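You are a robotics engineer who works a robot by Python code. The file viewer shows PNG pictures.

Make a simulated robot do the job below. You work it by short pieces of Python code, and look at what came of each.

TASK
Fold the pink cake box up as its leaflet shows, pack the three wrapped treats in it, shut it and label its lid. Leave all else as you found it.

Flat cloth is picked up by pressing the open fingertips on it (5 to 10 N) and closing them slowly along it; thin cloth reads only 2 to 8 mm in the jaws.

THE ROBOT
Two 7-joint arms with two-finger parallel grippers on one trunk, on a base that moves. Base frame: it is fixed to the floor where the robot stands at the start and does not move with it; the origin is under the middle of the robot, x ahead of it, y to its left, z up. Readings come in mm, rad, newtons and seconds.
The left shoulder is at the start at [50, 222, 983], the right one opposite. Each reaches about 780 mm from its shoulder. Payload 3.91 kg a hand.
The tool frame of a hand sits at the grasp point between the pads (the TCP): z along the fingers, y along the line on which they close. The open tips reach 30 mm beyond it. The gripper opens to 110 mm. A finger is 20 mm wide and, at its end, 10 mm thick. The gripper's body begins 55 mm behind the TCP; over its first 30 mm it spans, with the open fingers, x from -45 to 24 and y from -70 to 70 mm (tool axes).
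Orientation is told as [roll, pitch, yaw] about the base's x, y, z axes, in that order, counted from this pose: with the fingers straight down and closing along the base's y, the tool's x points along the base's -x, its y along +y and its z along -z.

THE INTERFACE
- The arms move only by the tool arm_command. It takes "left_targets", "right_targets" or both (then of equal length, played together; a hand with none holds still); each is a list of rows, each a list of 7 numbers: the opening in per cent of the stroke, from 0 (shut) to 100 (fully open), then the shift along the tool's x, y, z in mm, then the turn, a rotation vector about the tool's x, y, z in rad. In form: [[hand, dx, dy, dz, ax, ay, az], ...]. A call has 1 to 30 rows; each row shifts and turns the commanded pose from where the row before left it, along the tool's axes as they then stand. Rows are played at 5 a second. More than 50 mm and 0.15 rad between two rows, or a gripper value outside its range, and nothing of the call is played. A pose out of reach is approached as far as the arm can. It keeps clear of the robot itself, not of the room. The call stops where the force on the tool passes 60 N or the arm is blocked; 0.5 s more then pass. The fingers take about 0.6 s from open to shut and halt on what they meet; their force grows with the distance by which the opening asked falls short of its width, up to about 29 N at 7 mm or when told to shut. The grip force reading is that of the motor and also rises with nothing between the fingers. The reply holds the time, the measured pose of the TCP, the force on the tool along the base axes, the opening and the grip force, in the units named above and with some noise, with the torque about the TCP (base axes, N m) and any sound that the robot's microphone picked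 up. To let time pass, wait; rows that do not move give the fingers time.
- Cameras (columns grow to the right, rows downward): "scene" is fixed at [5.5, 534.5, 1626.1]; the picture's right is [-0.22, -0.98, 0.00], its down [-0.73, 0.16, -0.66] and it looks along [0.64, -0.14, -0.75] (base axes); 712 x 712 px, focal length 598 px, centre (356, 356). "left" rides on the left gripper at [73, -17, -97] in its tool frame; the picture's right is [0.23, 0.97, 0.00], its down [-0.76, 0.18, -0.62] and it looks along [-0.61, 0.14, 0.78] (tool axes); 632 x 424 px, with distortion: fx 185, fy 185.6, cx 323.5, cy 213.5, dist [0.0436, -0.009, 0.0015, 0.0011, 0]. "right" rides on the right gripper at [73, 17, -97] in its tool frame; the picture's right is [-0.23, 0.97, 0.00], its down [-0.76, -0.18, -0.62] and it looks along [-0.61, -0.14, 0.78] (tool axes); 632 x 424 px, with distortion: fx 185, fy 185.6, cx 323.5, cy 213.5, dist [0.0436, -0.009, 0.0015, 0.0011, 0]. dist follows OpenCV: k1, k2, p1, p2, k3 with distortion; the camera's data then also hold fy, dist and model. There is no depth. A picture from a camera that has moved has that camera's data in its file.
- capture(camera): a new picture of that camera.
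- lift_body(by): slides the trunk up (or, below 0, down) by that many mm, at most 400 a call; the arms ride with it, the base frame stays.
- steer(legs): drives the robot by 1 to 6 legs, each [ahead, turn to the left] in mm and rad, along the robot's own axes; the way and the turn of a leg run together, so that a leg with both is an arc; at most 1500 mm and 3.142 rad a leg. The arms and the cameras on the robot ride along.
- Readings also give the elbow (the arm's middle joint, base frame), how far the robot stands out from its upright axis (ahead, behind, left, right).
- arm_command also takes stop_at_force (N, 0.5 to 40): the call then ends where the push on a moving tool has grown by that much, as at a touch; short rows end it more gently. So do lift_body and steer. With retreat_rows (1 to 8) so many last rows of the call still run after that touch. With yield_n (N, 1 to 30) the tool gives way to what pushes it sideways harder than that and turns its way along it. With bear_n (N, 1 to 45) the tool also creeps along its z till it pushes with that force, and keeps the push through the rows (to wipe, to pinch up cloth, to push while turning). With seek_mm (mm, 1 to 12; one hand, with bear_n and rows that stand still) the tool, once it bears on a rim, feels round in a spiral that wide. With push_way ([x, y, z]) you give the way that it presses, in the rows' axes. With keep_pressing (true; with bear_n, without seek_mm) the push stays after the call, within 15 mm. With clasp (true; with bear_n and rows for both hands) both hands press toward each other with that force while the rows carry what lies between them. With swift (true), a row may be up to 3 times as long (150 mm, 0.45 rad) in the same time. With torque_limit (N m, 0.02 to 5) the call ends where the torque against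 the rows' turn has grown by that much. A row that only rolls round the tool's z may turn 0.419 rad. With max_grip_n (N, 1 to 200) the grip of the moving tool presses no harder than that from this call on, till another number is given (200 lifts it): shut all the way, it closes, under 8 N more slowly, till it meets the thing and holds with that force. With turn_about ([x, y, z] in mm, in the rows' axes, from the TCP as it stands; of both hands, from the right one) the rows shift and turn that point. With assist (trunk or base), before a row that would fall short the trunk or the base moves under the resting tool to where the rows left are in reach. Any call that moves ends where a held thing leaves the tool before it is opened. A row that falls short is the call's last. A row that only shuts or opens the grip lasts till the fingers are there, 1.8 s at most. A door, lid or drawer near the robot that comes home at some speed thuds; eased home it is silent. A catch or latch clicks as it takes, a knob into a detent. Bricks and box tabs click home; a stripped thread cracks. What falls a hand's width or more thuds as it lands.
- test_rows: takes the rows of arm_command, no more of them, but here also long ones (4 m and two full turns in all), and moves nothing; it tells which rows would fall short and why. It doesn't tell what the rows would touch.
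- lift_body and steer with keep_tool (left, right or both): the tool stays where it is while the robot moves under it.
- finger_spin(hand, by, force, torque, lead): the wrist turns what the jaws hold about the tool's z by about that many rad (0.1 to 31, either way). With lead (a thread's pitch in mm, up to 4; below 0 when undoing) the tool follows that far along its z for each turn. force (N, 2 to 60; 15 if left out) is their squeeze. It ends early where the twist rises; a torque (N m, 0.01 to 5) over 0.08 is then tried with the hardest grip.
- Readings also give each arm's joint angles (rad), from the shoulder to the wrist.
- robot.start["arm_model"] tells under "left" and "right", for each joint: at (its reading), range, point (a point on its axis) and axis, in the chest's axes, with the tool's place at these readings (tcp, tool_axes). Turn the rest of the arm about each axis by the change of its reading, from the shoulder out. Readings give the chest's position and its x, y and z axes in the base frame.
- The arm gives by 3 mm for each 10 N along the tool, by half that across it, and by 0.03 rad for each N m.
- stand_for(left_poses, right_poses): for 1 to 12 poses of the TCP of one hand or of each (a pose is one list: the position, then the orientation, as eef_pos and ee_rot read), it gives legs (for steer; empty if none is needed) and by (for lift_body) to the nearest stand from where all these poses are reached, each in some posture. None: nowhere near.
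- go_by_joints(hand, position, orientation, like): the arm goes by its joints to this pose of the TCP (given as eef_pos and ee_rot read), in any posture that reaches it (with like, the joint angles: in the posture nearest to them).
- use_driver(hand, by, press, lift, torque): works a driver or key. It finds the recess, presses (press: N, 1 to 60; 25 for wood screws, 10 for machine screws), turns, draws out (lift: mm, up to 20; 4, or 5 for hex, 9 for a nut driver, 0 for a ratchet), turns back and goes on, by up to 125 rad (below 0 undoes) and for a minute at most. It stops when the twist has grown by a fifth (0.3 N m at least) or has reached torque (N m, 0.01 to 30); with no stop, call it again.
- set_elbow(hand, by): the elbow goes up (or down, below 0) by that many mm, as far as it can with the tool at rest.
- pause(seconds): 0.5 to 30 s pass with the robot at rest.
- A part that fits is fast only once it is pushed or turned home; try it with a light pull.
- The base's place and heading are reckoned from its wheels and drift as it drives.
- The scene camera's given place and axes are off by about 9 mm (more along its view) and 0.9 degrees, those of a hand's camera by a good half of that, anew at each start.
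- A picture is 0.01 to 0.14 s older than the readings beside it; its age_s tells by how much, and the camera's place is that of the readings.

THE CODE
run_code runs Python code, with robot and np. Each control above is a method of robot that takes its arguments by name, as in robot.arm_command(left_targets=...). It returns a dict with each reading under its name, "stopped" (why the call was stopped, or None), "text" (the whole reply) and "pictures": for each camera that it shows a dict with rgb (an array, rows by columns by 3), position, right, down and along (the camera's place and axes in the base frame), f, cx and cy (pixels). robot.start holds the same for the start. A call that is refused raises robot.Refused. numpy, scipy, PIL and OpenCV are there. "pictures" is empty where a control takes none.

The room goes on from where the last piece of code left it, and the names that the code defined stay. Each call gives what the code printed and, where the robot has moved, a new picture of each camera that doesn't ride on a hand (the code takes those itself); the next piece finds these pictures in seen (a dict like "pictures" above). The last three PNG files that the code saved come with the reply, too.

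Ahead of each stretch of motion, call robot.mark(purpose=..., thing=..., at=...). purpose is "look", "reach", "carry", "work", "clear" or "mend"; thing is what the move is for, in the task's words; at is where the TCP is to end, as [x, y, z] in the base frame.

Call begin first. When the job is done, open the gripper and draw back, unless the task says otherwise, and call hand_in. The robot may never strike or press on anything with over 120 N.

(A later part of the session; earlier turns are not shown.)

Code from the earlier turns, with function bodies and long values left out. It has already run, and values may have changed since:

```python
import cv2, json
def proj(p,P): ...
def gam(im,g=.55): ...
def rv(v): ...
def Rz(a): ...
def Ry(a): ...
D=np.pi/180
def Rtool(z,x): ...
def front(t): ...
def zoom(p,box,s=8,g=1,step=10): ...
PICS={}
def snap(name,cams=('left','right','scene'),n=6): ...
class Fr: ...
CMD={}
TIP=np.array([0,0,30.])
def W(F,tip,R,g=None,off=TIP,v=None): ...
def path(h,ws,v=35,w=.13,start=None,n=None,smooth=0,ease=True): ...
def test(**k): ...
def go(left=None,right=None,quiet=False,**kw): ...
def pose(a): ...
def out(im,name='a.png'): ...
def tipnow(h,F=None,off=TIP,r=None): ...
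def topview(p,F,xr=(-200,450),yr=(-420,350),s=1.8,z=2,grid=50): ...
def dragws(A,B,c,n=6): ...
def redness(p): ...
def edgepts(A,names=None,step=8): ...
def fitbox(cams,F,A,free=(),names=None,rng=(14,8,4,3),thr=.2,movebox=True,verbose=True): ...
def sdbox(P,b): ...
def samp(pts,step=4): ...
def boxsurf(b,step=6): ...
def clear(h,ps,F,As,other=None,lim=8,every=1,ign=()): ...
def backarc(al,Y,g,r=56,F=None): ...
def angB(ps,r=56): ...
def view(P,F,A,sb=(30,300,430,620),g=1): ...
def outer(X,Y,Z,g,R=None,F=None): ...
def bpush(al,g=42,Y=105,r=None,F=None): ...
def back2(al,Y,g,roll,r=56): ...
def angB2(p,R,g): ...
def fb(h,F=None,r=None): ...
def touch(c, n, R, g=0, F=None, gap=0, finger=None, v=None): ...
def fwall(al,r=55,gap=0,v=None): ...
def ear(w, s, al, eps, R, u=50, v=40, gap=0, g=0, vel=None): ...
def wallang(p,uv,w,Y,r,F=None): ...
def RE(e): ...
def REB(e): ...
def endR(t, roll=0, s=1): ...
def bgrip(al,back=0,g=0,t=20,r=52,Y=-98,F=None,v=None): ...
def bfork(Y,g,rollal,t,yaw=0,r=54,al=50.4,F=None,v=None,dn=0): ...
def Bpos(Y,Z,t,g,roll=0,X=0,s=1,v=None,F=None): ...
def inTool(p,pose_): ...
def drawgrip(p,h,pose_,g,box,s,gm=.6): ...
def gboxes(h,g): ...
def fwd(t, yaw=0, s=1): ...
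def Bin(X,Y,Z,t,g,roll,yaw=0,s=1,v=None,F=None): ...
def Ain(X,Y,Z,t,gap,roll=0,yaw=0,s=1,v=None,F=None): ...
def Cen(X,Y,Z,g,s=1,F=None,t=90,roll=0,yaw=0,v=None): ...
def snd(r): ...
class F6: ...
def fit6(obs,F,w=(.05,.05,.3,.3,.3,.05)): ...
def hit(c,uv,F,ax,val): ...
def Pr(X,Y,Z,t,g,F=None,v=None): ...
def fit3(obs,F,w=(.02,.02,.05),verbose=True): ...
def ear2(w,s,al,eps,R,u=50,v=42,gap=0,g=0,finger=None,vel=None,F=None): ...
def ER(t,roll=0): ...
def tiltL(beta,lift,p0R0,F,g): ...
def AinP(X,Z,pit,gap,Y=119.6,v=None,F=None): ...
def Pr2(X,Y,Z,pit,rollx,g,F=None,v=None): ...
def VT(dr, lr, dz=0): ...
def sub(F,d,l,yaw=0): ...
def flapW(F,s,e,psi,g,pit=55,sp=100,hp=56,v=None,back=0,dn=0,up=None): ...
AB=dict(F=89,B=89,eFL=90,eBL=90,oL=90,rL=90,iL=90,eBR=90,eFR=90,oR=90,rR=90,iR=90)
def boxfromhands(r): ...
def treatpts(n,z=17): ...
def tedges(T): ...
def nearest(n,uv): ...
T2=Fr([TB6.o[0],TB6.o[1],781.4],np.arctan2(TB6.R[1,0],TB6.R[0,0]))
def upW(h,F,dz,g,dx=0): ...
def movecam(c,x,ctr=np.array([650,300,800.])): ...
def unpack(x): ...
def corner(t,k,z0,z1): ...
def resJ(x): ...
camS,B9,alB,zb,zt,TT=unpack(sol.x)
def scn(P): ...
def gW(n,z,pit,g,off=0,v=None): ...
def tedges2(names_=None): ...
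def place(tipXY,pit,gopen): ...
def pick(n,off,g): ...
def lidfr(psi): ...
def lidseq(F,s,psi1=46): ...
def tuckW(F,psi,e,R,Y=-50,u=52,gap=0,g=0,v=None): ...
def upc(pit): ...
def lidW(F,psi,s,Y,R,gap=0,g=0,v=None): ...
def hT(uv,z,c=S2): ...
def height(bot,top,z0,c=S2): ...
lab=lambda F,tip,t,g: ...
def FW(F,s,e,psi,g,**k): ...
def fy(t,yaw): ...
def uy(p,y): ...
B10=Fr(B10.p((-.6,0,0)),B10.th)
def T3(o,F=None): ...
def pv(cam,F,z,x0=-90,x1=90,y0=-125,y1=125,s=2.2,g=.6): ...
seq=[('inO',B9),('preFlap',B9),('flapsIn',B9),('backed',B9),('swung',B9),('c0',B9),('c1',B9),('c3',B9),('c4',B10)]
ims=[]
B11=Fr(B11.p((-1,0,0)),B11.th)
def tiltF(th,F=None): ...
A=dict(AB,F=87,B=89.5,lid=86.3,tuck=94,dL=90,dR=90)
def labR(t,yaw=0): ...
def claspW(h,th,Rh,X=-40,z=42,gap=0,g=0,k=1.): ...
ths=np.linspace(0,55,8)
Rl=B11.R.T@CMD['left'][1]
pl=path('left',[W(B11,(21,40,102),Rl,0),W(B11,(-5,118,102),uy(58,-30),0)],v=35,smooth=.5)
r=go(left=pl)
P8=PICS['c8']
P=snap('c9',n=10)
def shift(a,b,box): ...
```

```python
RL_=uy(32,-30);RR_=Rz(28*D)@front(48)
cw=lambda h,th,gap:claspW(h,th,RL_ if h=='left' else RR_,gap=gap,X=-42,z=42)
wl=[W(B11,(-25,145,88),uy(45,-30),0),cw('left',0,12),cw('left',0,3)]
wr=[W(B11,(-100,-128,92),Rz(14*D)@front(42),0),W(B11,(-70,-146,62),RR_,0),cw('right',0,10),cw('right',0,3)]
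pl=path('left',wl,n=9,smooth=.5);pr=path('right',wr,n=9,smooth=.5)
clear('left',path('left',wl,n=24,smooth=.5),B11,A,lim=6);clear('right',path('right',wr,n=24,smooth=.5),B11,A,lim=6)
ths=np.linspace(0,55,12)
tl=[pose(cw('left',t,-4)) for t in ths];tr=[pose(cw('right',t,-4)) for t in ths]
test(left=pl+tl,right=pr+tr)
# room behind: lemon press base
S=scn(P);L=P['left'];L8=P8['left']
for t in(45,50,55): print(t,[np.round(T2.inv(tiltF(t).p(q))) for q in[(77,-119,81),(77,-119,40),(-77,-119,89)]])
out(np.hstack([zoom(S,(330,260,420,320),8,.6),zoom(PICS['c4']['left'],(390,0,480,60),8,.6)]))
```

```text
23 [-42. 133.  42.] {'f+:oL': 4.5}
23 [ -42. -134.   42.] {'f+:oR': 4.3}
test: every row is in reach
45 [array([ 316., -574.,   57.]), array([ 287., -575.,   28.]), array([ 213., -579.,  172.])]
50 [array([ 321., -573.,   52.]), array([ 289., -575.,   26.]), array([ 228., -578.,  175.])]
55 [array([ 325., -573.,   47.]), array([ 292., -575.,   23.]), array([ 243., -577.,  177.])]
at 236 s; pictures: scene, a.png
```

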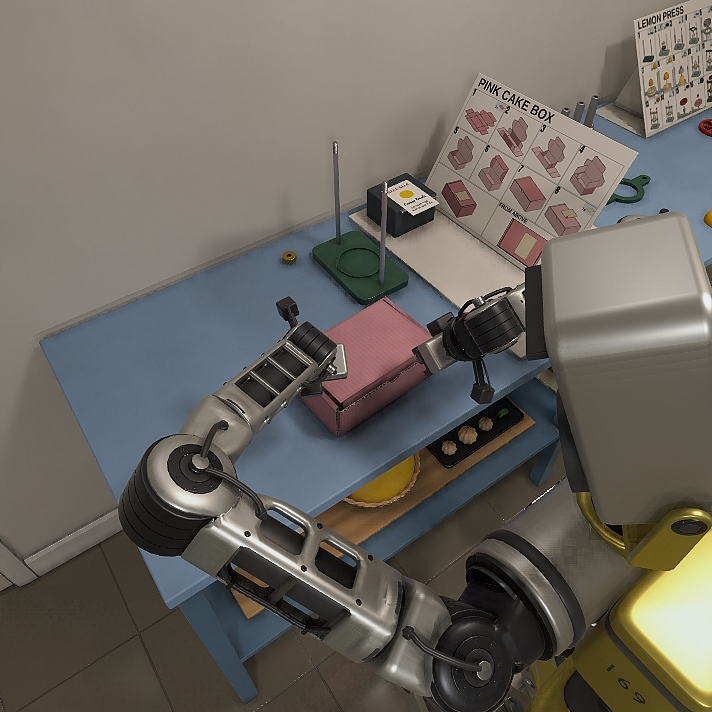

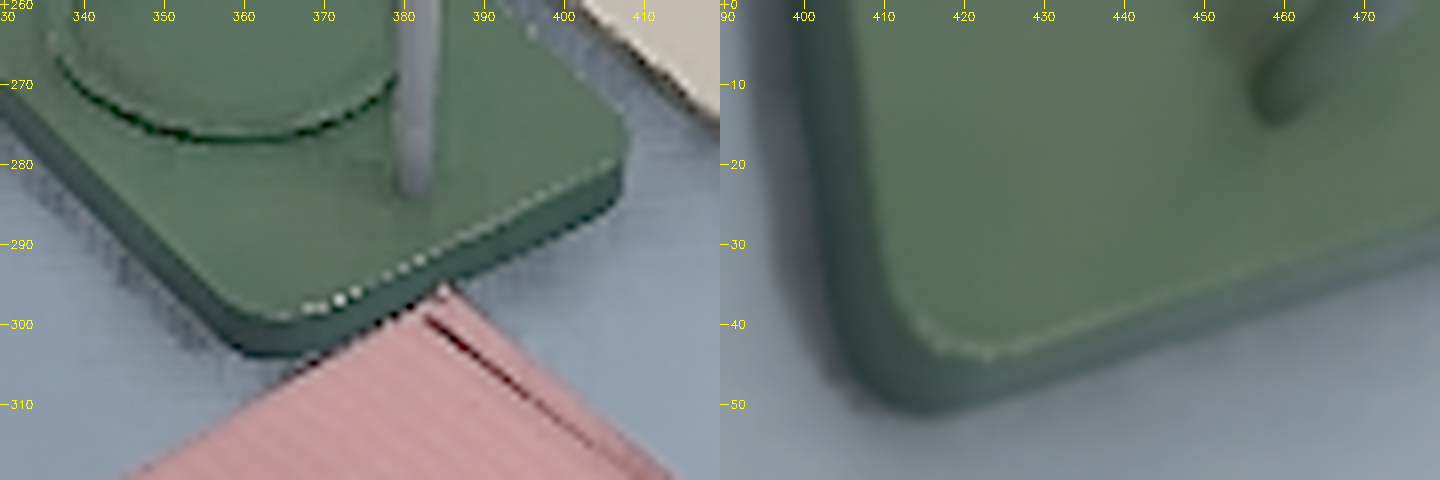

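```python
pl=pl+path('left',[cw('left',0,-4)],n=3,start=pl[-1],ease=False);pr=pr+path('right',[cw('right',0,-4)],n=3,start=pr[-1],ease=False)
robot.mark(purpose='mend',thing='pink cake box: clasp its end walls',at=[float(x) for x in pr[-1][0]])
r=go(left=pl+[pl[-1]]*2,right=pr+[pr[-1]]*2);print(snd(r),fb('left',B11),fb('right',B11),np.round(tipnow('left',B11),1),np.round(tipnow('right',B11),1))
P=snap('d0')
view(P,B11,A,sb=(260,240,500,440))
```

```text
t 239.1 stopped: None
  left eef_pos=[588.1, 467.6, 839.3] ee_rot=[0.002, 0.991, 3.096] contact_force=[-3.5, 2.8, 0.5] finger_gap=0.1 joint angles=[1.625, 0.901, -1.983, 2.251, -2.85, 0.862, 1.489] elbow=[260.6, 688.0, 1031.6]
  right eef_pos=[720.2, 217.9, 843.6] ee_rot=[0.001, -0.835, 0.949] contact_force=[1.8, -3.8, 1.0] finger_gap=0.2 joint angles=[1.503, 1.101, -1.71, 2.122, 0.881, -0.726, 0.784] elbow=[583.6, -175.5, 1018.9]
   left joints allow a turn about the tool's z of [4.538, -3.142]
   right joints allow a turn about the tool's z of [2.443, -4.363]
   robot x, y, heading [207.7, 183.0, 0.413]
   stands out [514.0, 293.0, 511.0, 542.0]
   chest position [206.9, 183.4, 1030.9]
   stops so far 1, the hardest at 62 N
   left measured-commanded [-3.2  1.5  0. ] 0.024
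   right measured-commanded [ 2.9 -2.1  0.1] 0.004
[] (array([-1.9,  4.1,  0.5]), array([ 0.03, -0.01,  0.05])) (array([-0.1, -4.2,  1. ]), array([-0.08, -0.02, -0.06])) [-44.3 129.5  41.5] [ -40.3 -130.2   42.1]
at 239 s; pictures: scene, a.png, b.png
```

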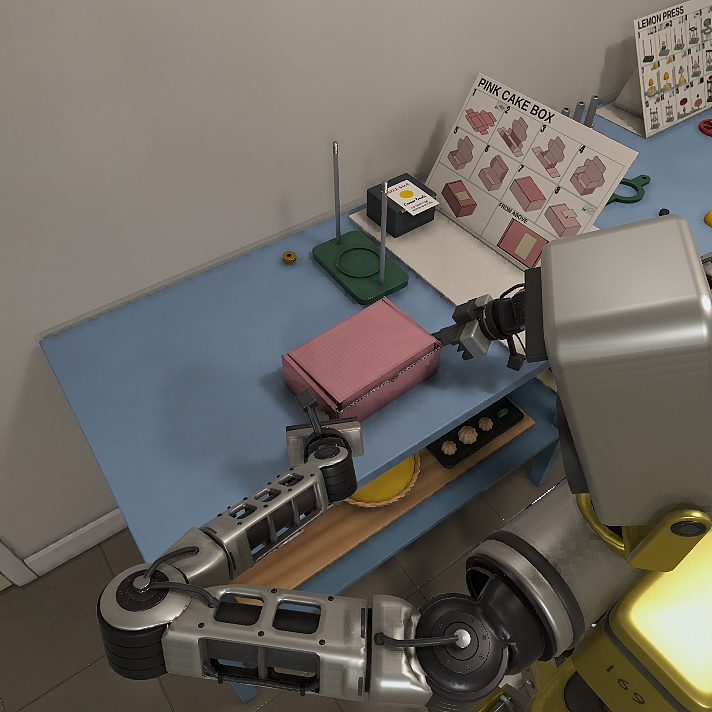

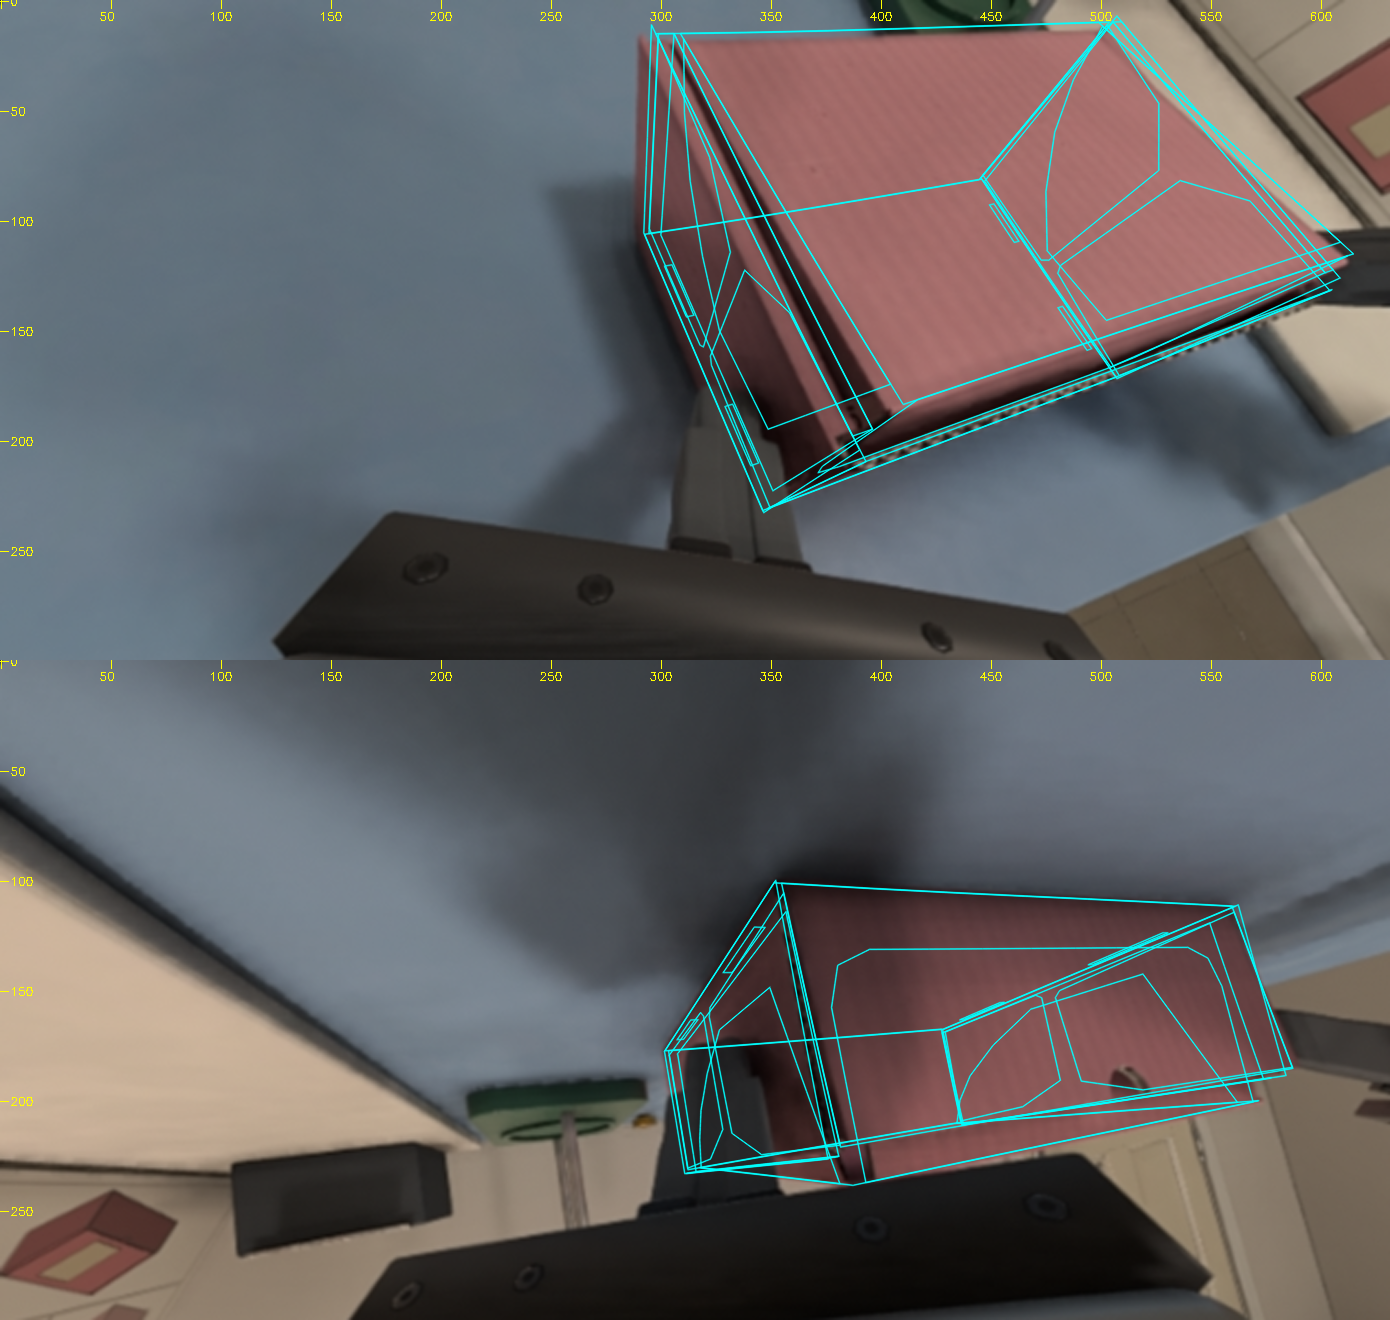

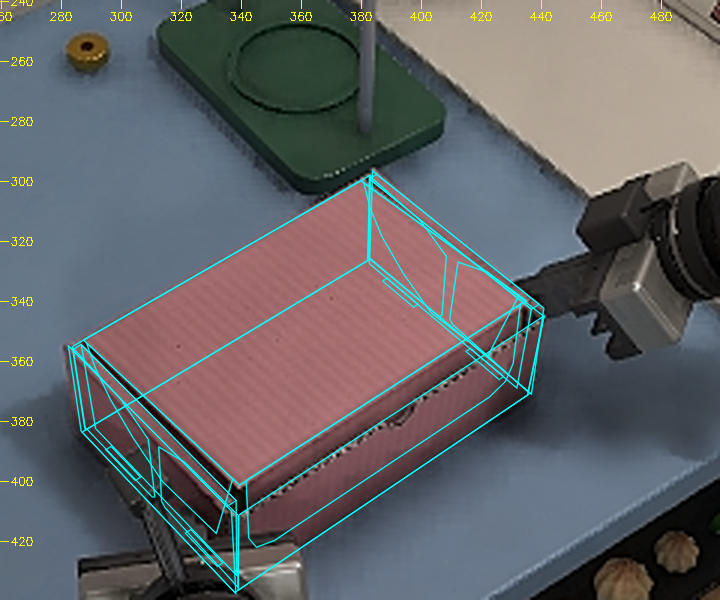

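```python
GAP=-9.5
seq=[(0,-6.5),(0,GAP),(1,GAP),(4,GAP),(8,GAP),(13,GAP),(18,GAP)]
pl=[pose(cw('left',t,g)) for t,g in seq];pr=[pose(cw('right',t,g)) for t,g in seq]
robot.mark(purpose='mend',thing='pink cake box: tip it so the treats slide back',at=[float(x) for x in pose(cw('right',50,GAP))[0]])
r=go(left=pl,right=pr);print(snd(r),fb('left',B11),fb('right',B11))
P=snap('d1')
view(P,tiltF(18),A,sb=(260,240,500,440))
```

```text
t 241.0 stopped: None
  left eef_pos=[612.3, 478.5, 877.4] ee_rot=[0.194, 0.7, -3.035] contact_force=[-4.7, 9.9, -2.2] finger_gap=0.1 joint angles=[1.916, 0.812, -2.033, 2.049, -2.014, 0.723, 1.11] elbow=[271.2, 676.1, 1099.6]
  right eef_pos=[742.5, 232.9, 882.0] ee_rot=[0.154, -0.54, 0.843] contact_force=[5.8, -11.0, -1.4] finger_gap=0.2 joint angles=[1.663, 0.935, -1.663, 1.847, 1.503, -0.99, 0.471] elbow=[605.4, -131.5, 1053.4]
   left joints allow a turn about the tool's z of [4.538, -2.094]
   right joints allow a turn about the tool's z of [2.443, -3.316]
   robot x, y, heading [207.7, 183.0, 0.413]
   stands out [535.0, 293.0, 494.0, 514.0]
   chest position [205.8, 183.8, 1034.2]
   stops so far 1, the hardest at 62 N
   left measured-commanded [-3.6  6.2 -2.7] 0.032
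   right measured-commanded [ 4.5 -3.6 -1.4] 0.021
[] (array([ 0.2, 11. , -2.2]), array([0.21, 0.04, 0.23])) (array([  0.3, -12.4,  -1.4]), array([-0.21,  0.05, -0.15]))
at 241 s; pictures: scene, a.png, b.png
```

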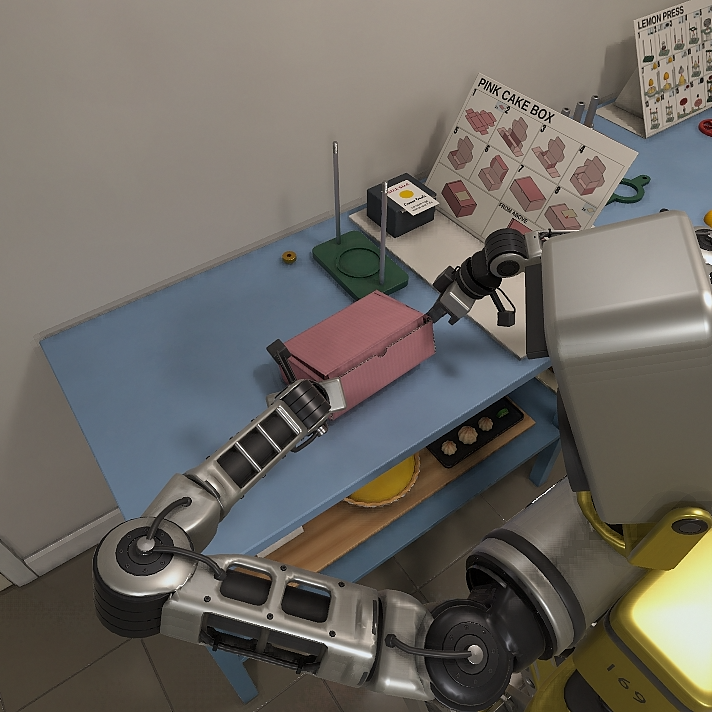

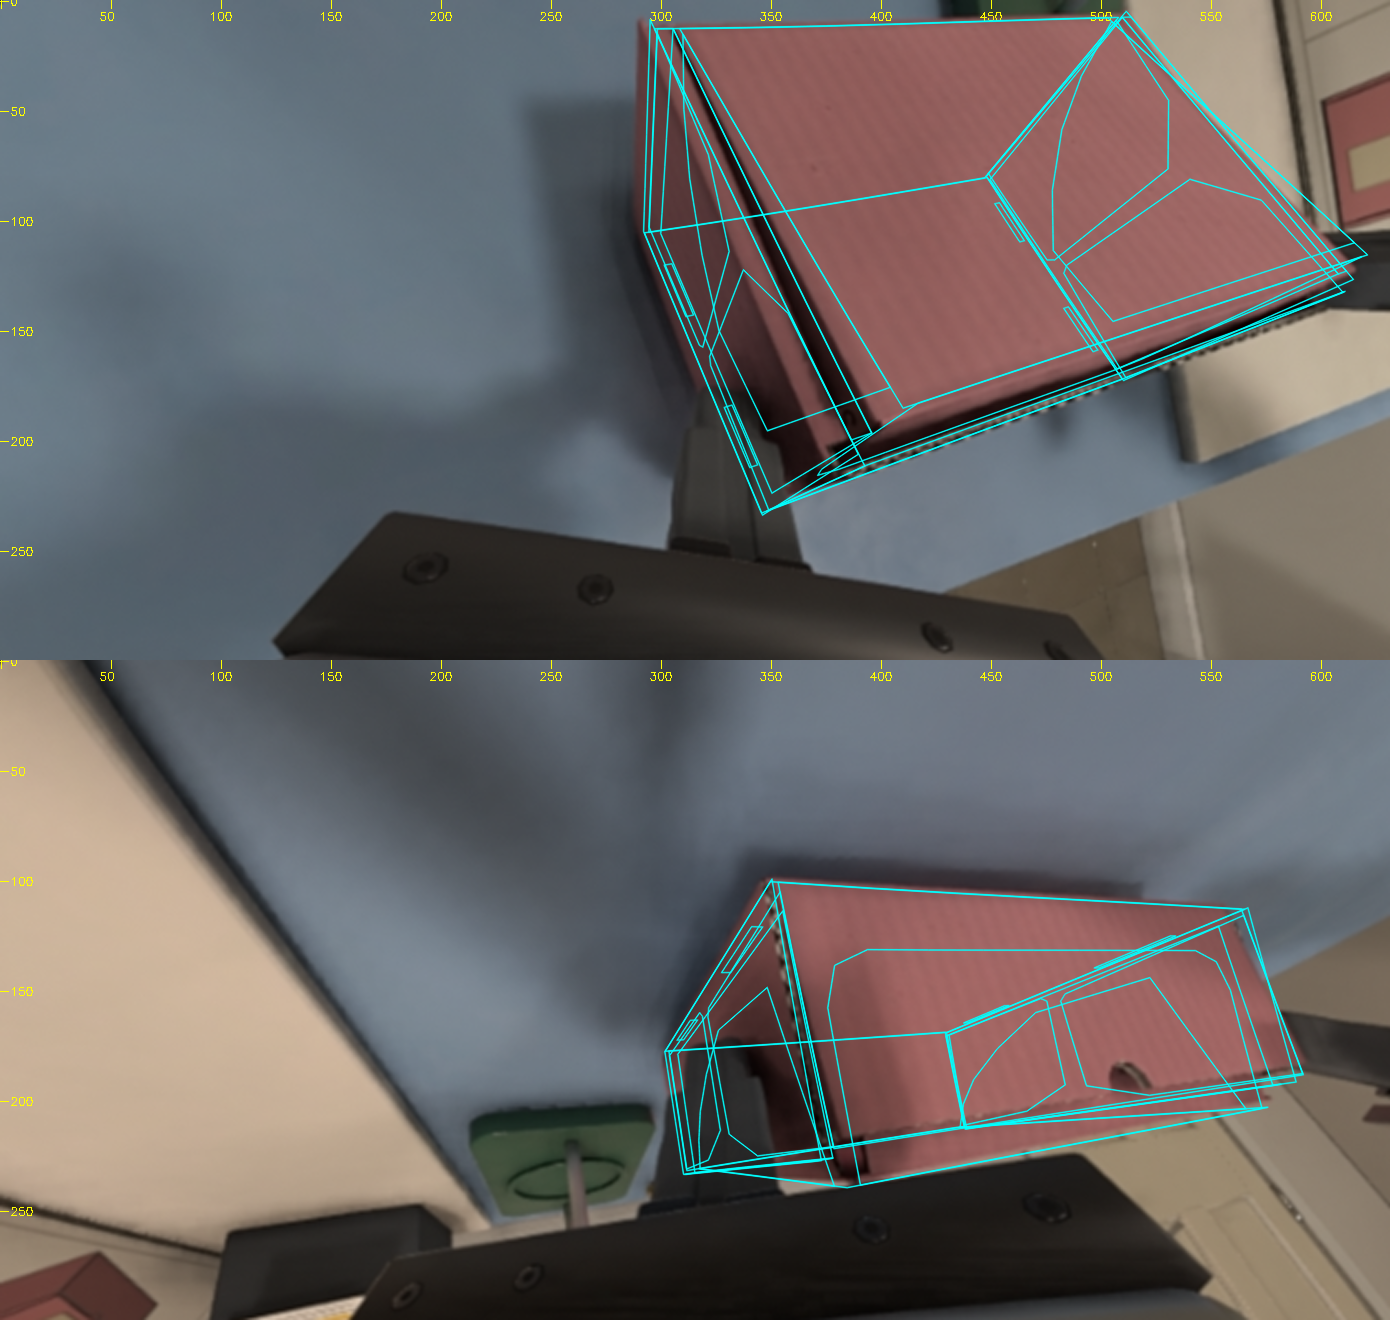

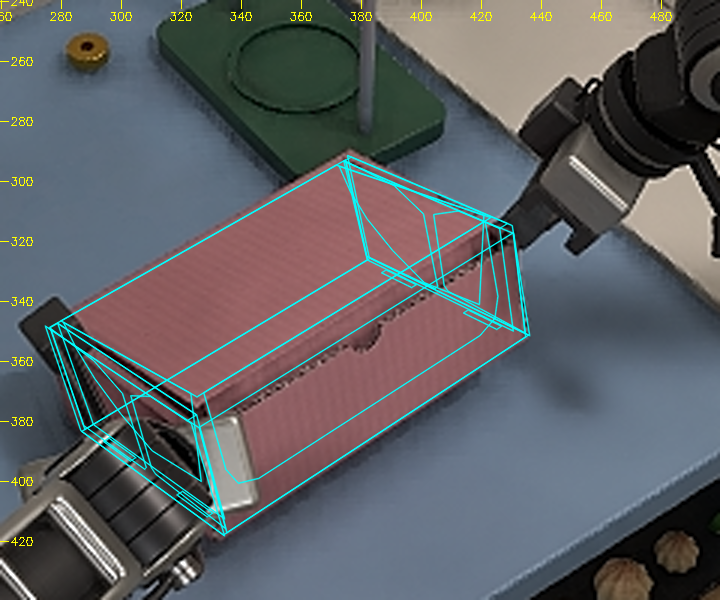

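```python
seq=[21,26,31,36,41,46,51,54,55,55,55]
pl=[pose(cw('left',t,GAP)) for t in seq];pr=[pose(cw('right',t,GAP)) for t in seq]
r=go(left=pl,right=pr);print(snd(r),fb('left',B11),fb('right',B11));print(r['text'])
P=snap('d2',n=10)
view(P,tiltF(55),A,sb=(260,240,500,440))
out(np.hstack([zoom(PICS[k]['left'],(350,160,440,230),8,.45) for k in('d1','d2')]),'c.png')
```

```text
t 243.3 stopped: None
  left eef_pos=[686.7, 514.5, 931.3] ee_rot=[0.412, 0.091, -2.943] contact_force=[-6.3, 10.7, 2.4] finger_gap=0.1 joint angles=[1.813, 0.435, -1.801, 1.033, -0.956, 1.354, 0.304] elbow=[368.4, 613.4, 1098.0]
  right eef_pos=[816.6, 270.0, 930.0] ee_rot=[0.375, 0.062, 0.78] contact_force=[5.1, -10.3, -1.7] finger_gap=0.2 joint angles=[1.698, 0.18, -1.595, 0.353, 1.983, -1.81, -0.117] elbow=[627.9, 87.9, 1072.7]
   left joints allow a turn about the tool's z of [3.316, -2.967]
   right joints allow a turn about the tool's z of [3.142, -2.793]
   robot x, y, heading [207.7, 183.0, 0.413]
   stands out [675.0, 293.0, 398.0, 308.0]
   chest position [205.5, 183.4, 1034.2]
   stops so far 1, the hardest at 62 N
   left measured-commanded [-3.3  5.1  1. ] 0.024
   right measured-commanded [ 3.4 -4.2 -0.8] 0.021
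[] (array([-0.8, 12.4,  2.4]), array([0.19, 0.03, 0.06])) (array([ -0.1, -11.5,  -1.7]), array([-0.34,  0.03, -0.02]))
t: 243.3
left_eef_pos: [686.7, 514.5, 931.3]
left_ee_rot: [0.412, 0.091, -2.943]
left_contact_force: [-6.3, 10.7, 2.4]
left_mean force: [-5.78, 9.98, 2.82]
left_ft_torque: [0.16, 0.11, 0.06]
left_finger_gap: 0.1
left_grasp_force: 20.4
left_joint angles: [1.813, 0.435, -1.801, 1.033, -0.956, 1.354, 0.304]
left_elbow: [368.4, 613.4, 1098.0]
right_eef_pos: [816.6, 270.0, 930.0]
right_ee_rot: [0.375, 0.062, 0.78]
right_contact_force: [5.1, -10.3, -1.7]
right_mean force: [5.54, -10.82, -0.84]
right_ft_torque: [-0.32, -0.13, -0.02]
right_finger_gap: 0.2
right_grasp_force: 22.8
right_joint angles: [1.698, 0.18, -1.595, 0.353, 1.983, -1.81, -0.117]
right_elbow: [627.9, 87.9, 1072.7]
left joints allow a turn about the tool's z of: [3.316, -2.967]
right joints allow a turn about the tool's z of: [3.142, -2.793]
trunk travel left (down, up): [-276.0, 207.0]
robot x, y, heading: [207.7, 183.0, 0.413]
stands out: [675.0, 293.0, 398.0, 308.0]
chest position: [205.5, 183.4, 1034.2]
chest axes: [[0.9167, 0.3997, 0.0003], [-0.3997, 0.9167, 0.0001], [-0.0002, -0.0002, 1.0]]
stops so far: 1, the hardest at 62 N
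at 243 s; pictures: scene, a.png, b.png, c.png
```

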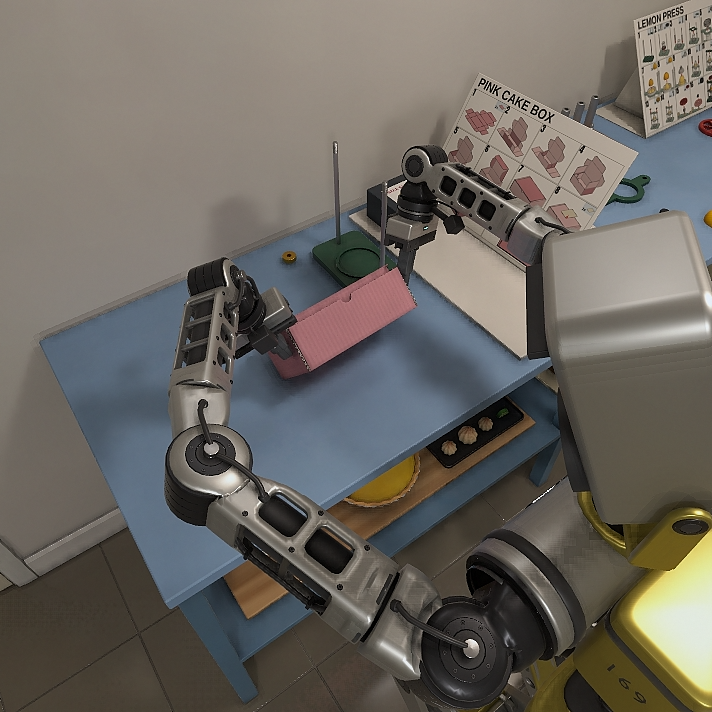

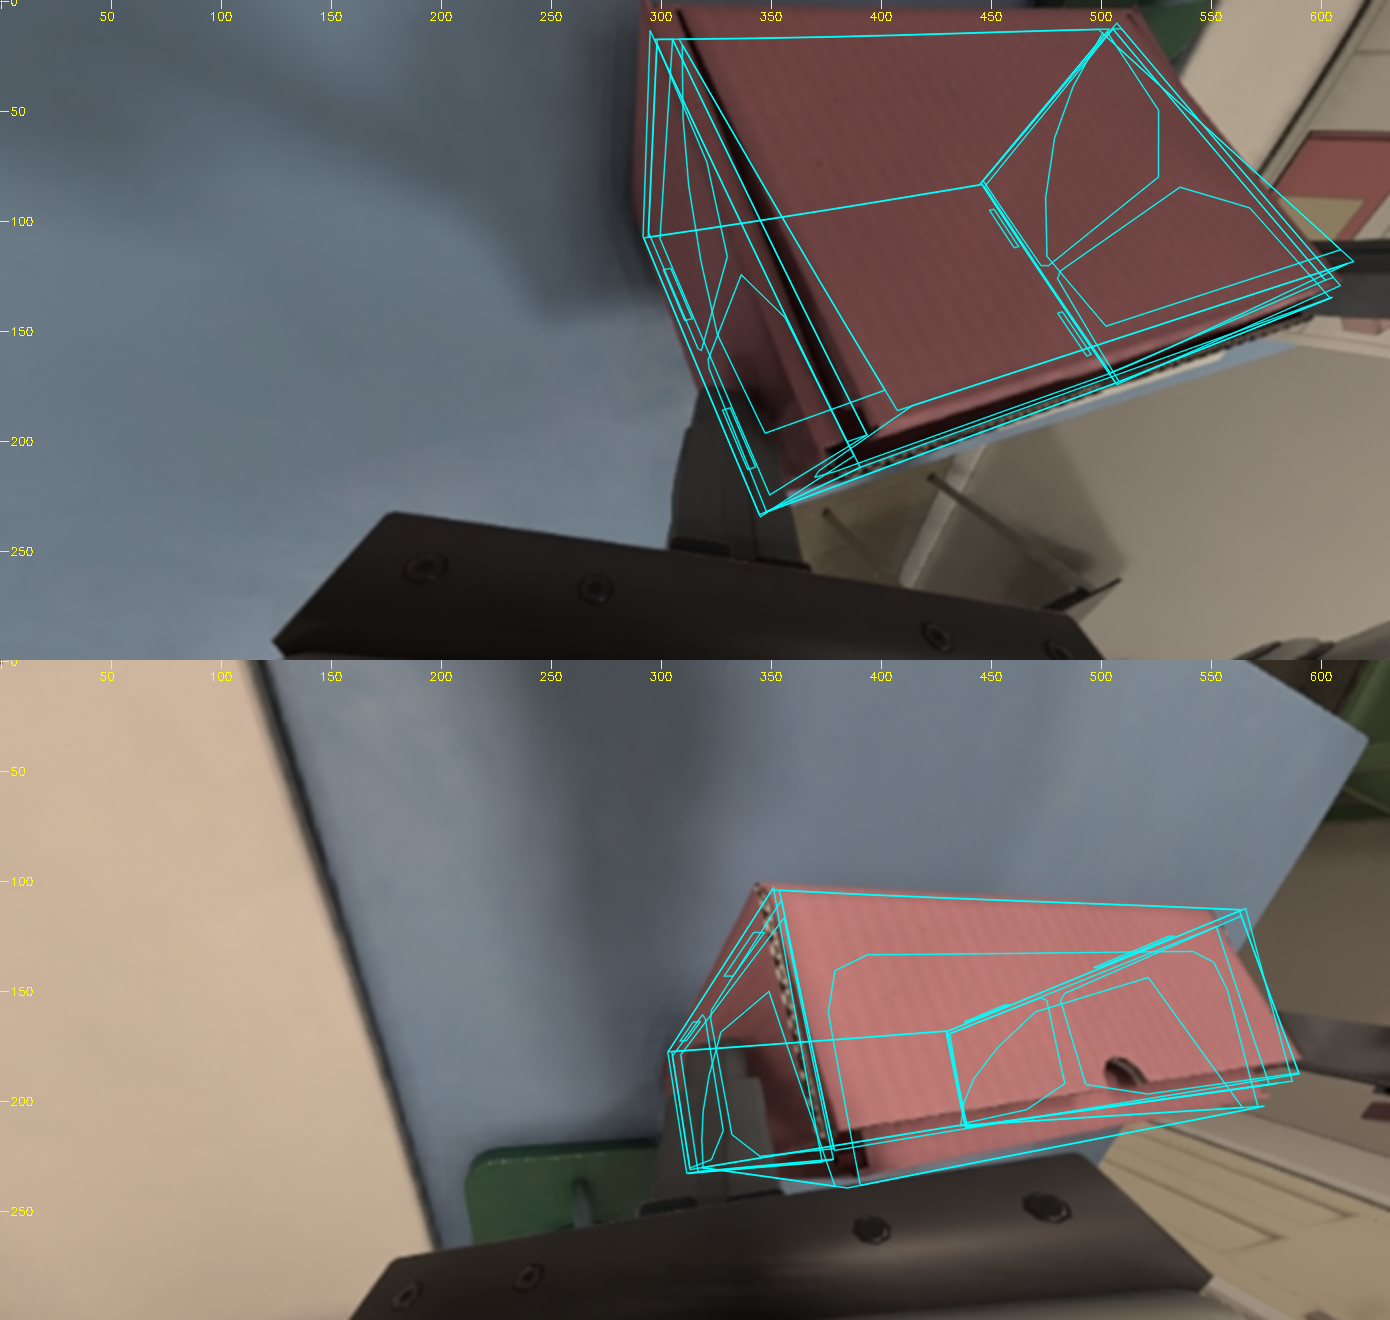

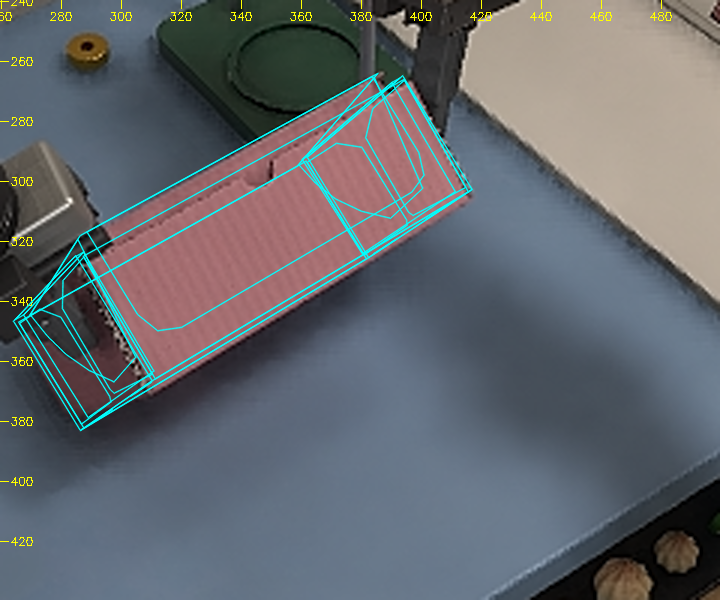

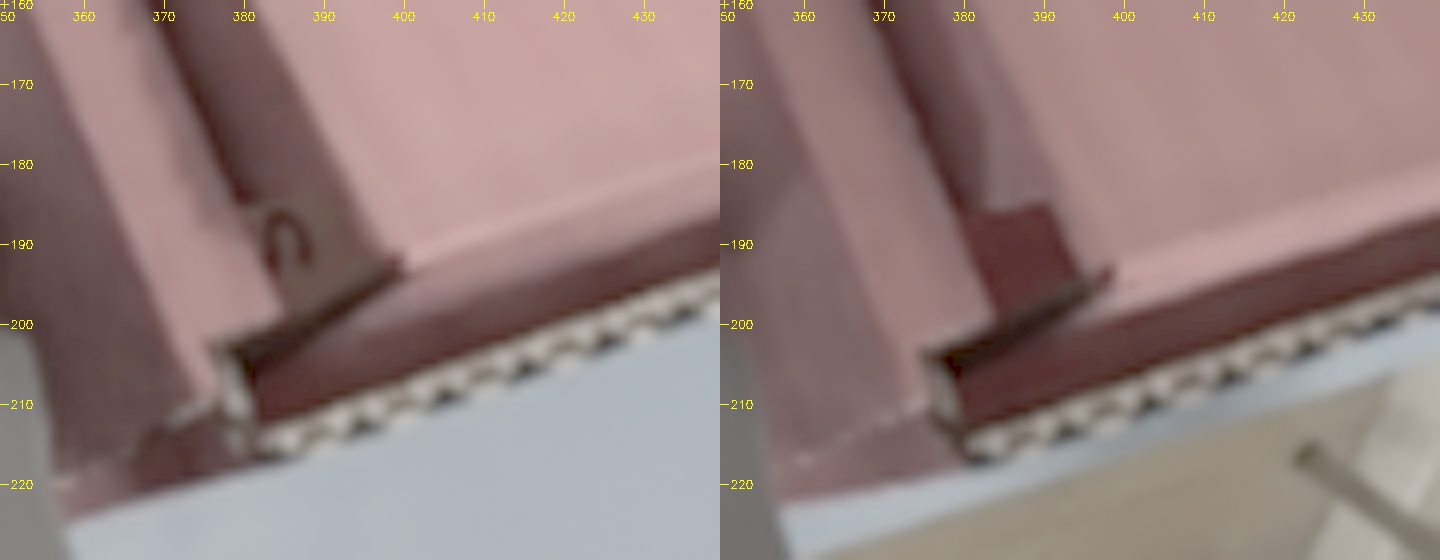

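```python
a=np.hstack([zoom(PICS[k]['right'],(350,190,410,250),8,.4) for k in('d0','d1','d2')])
b=np.hstack([zoom(P['left'],(280,0,340,60),8,.6),zoom(P['left'],(480,0,540,60),8,.6),zoom(P['left'],(572,95,632,155),8,.6)])
c=np.hstack([zoom(scn(P),(270,330,330,390),8,.6),zoom(scn(P),(370,255,430,315),8,.6),zoom(P['right'],(320,80,380,140),8,.6)])
out(np.vstack([a,b,c]))
```

```text
at 243 s; pictures: a.png
```

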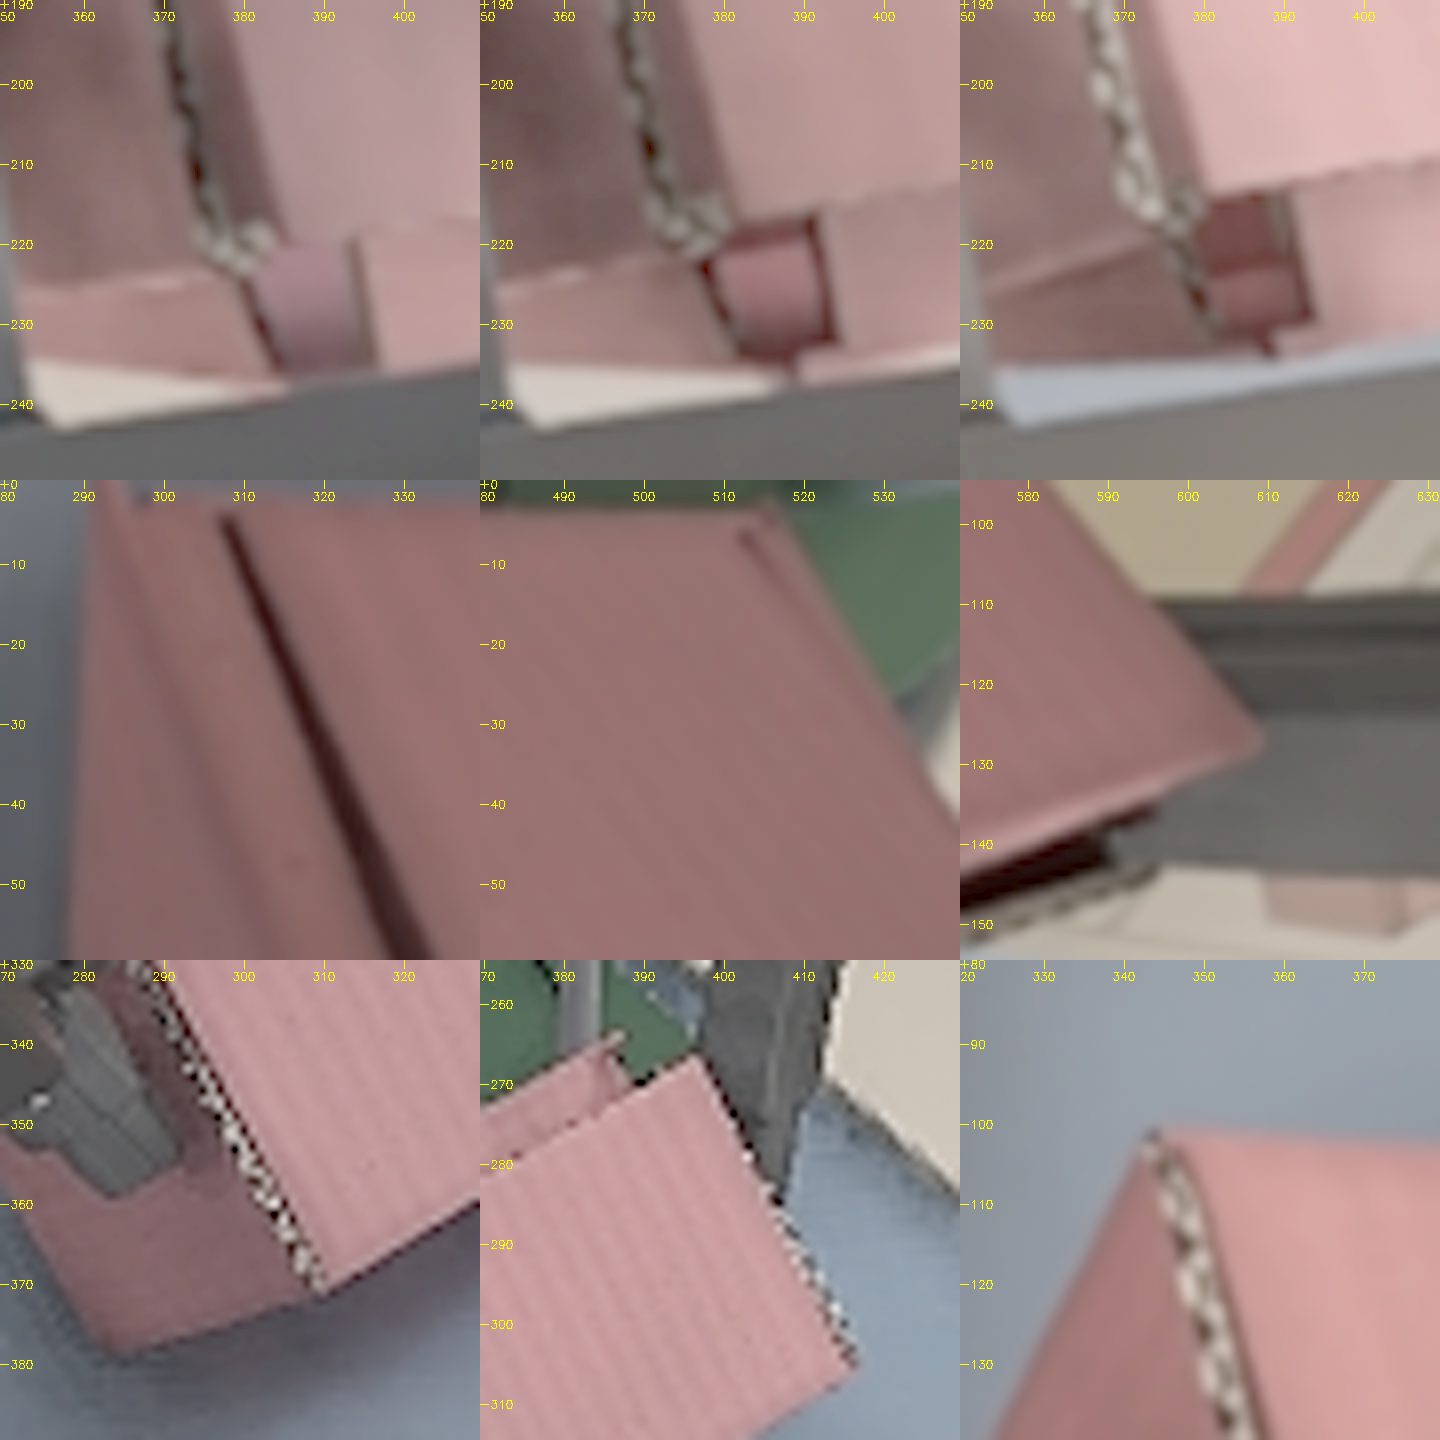

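```python
L,Rr,S=P['left'],P['right'],scn(P)
obs=[(S,(-77,119,0),(309.5,371.5)),(S,(77,119,0),(284,379)),(S,(-77,-119,0),(416.5,305.5)),(S,(-74,-106.5,89),(387,264)),(Rr,(-77,-119,0),(343,101)),(Rr,(-77,-119,79),(372.5,217.5)),(L,(-74,-106.5,89),(609.5,128)),(L,(-74,106.5,89),(398,194)),(L,(77,-119,79),(516,2))]
G=fit6(obs,tiltF(55),w=(.05,.05,.05,.1,.1,.1))
print([np.round(B11.inv(G.p(q)),1) for q in[(77,119,0),(77,-119,0),(-77,119,0),(-77,-119,0)]])
print('tips in box',np.round(tipnow('left',G),1),np.round(tipnow('right',G),1))
```

```text
[ 6.92  0.03  0.54 -0.54 -4.76 -0.8 ] [ 0.   1.2 -0.8  2.9  1.2  0.6 -0.1  1.7  1.2 -0.9 -0.6  0.9 -0.6 -1.2  0.8 -0.1  1.5 -0.2]
[array([ 86.7, 118. ,  -3.3]), array([  86.5, -120. ,    0.7]), array([-11.8, 120.1, 115. ]), array([ -12. , -117.9,  119.1])]
tips in box [-48.3 126.2  46.4] [ -42.  -128.3   44.4]
at 243 s; pictures: none, as the robot has not moved
```

```python
piv=B11.p((86,0,0));ax=B11.R[:,1]
def rot(c,a):
    Q=rv(ax*a*D);return (piv+Q@(c[0]-piv),Q@c[1],c[2])
seq=[2,6,11,16,21,26,31,36,40.5,44.5,47.5,49.5,50.8,51.3]
cl,cr=CMD['left'],CMD['right']
pl=[rot(cl,-a) for a in seq];pr=[rot(cr,-a) for a in seq]
print(np.round(B11.inv(pl[-1][0]+pl[-1][1]@TIP),1),np.round(B11.inv(pr[-1][0]+pr[-1][1]@TIP),1))
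test(left=pl,right=pr)
robot.mark(purpose='mend',thing='pink cake box: set it down level',at=[float(x) for x in pr[-1][0]])
r=go(left=pl+[pl[-1]],right=pr+[pr[-1]]);print(snd(r),fb('left',B11),fb('right',B11))
P=snap('d3')
B12=Fr(B11.p((8.5,0,0)),B11.th)
view(P,B12,A,sb=(260,240,500,440))
```

```text
[-35.7 120.8  42.7] [ -35.7 -121.5   42.7]
test: every row is in reach
t 246.4 stopped: None
  left eef_pos=[597.5, 471.2, 842.7] ee_rot=[0.05, 0.942, -3.135] contact_force=[-3.5, 9.4, 3.0] finger_gap=0.1 joint angles=[1.714, 0.859, -2.037, 2.206, -2.73, 0.822, 1.496] elbow=[266.6, 684.3, 1050.0]
  right eef_pos=[725.9, 225.3, 845.9] ee_rot=[0.033, -0.772, 0.915] contact_force=[3.7, -10.9, 1.7] finger_gap=0.2 joint angles=[1.564, 1.052, -1.742, 2.066, 1.005, -0.761, 0.742] elbow=[592.4, -161.7, 1029.2]
   left joints allow a turn about the tool's z of [4.887, -3.142]
   right joints allow a turn about the tool's z of [2.443, -4.363]
   robot x, y, heading [207.8, 183.0, 0.413]
   stands out [521.0, 293.0, 504.0, 535.0]
   chest position [206.6, 183.6, 1032.6]
   stops so far 1, the hardest at 62 N
   left measured-commanded [-2.8  6.8  1.3] 0.028
   right measured-commanded [ 4.3 -3.   0.5] 0.018
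[] (array([ 1.1, 10. ,  3. ]), array([ 0.04, -0.02,  0.29])) (array([ -1.6, -11.4,   1.7]), array([-0.13, -0.08, -0.25]))
at 246 s; pictures: scene, a.png, b.png
```

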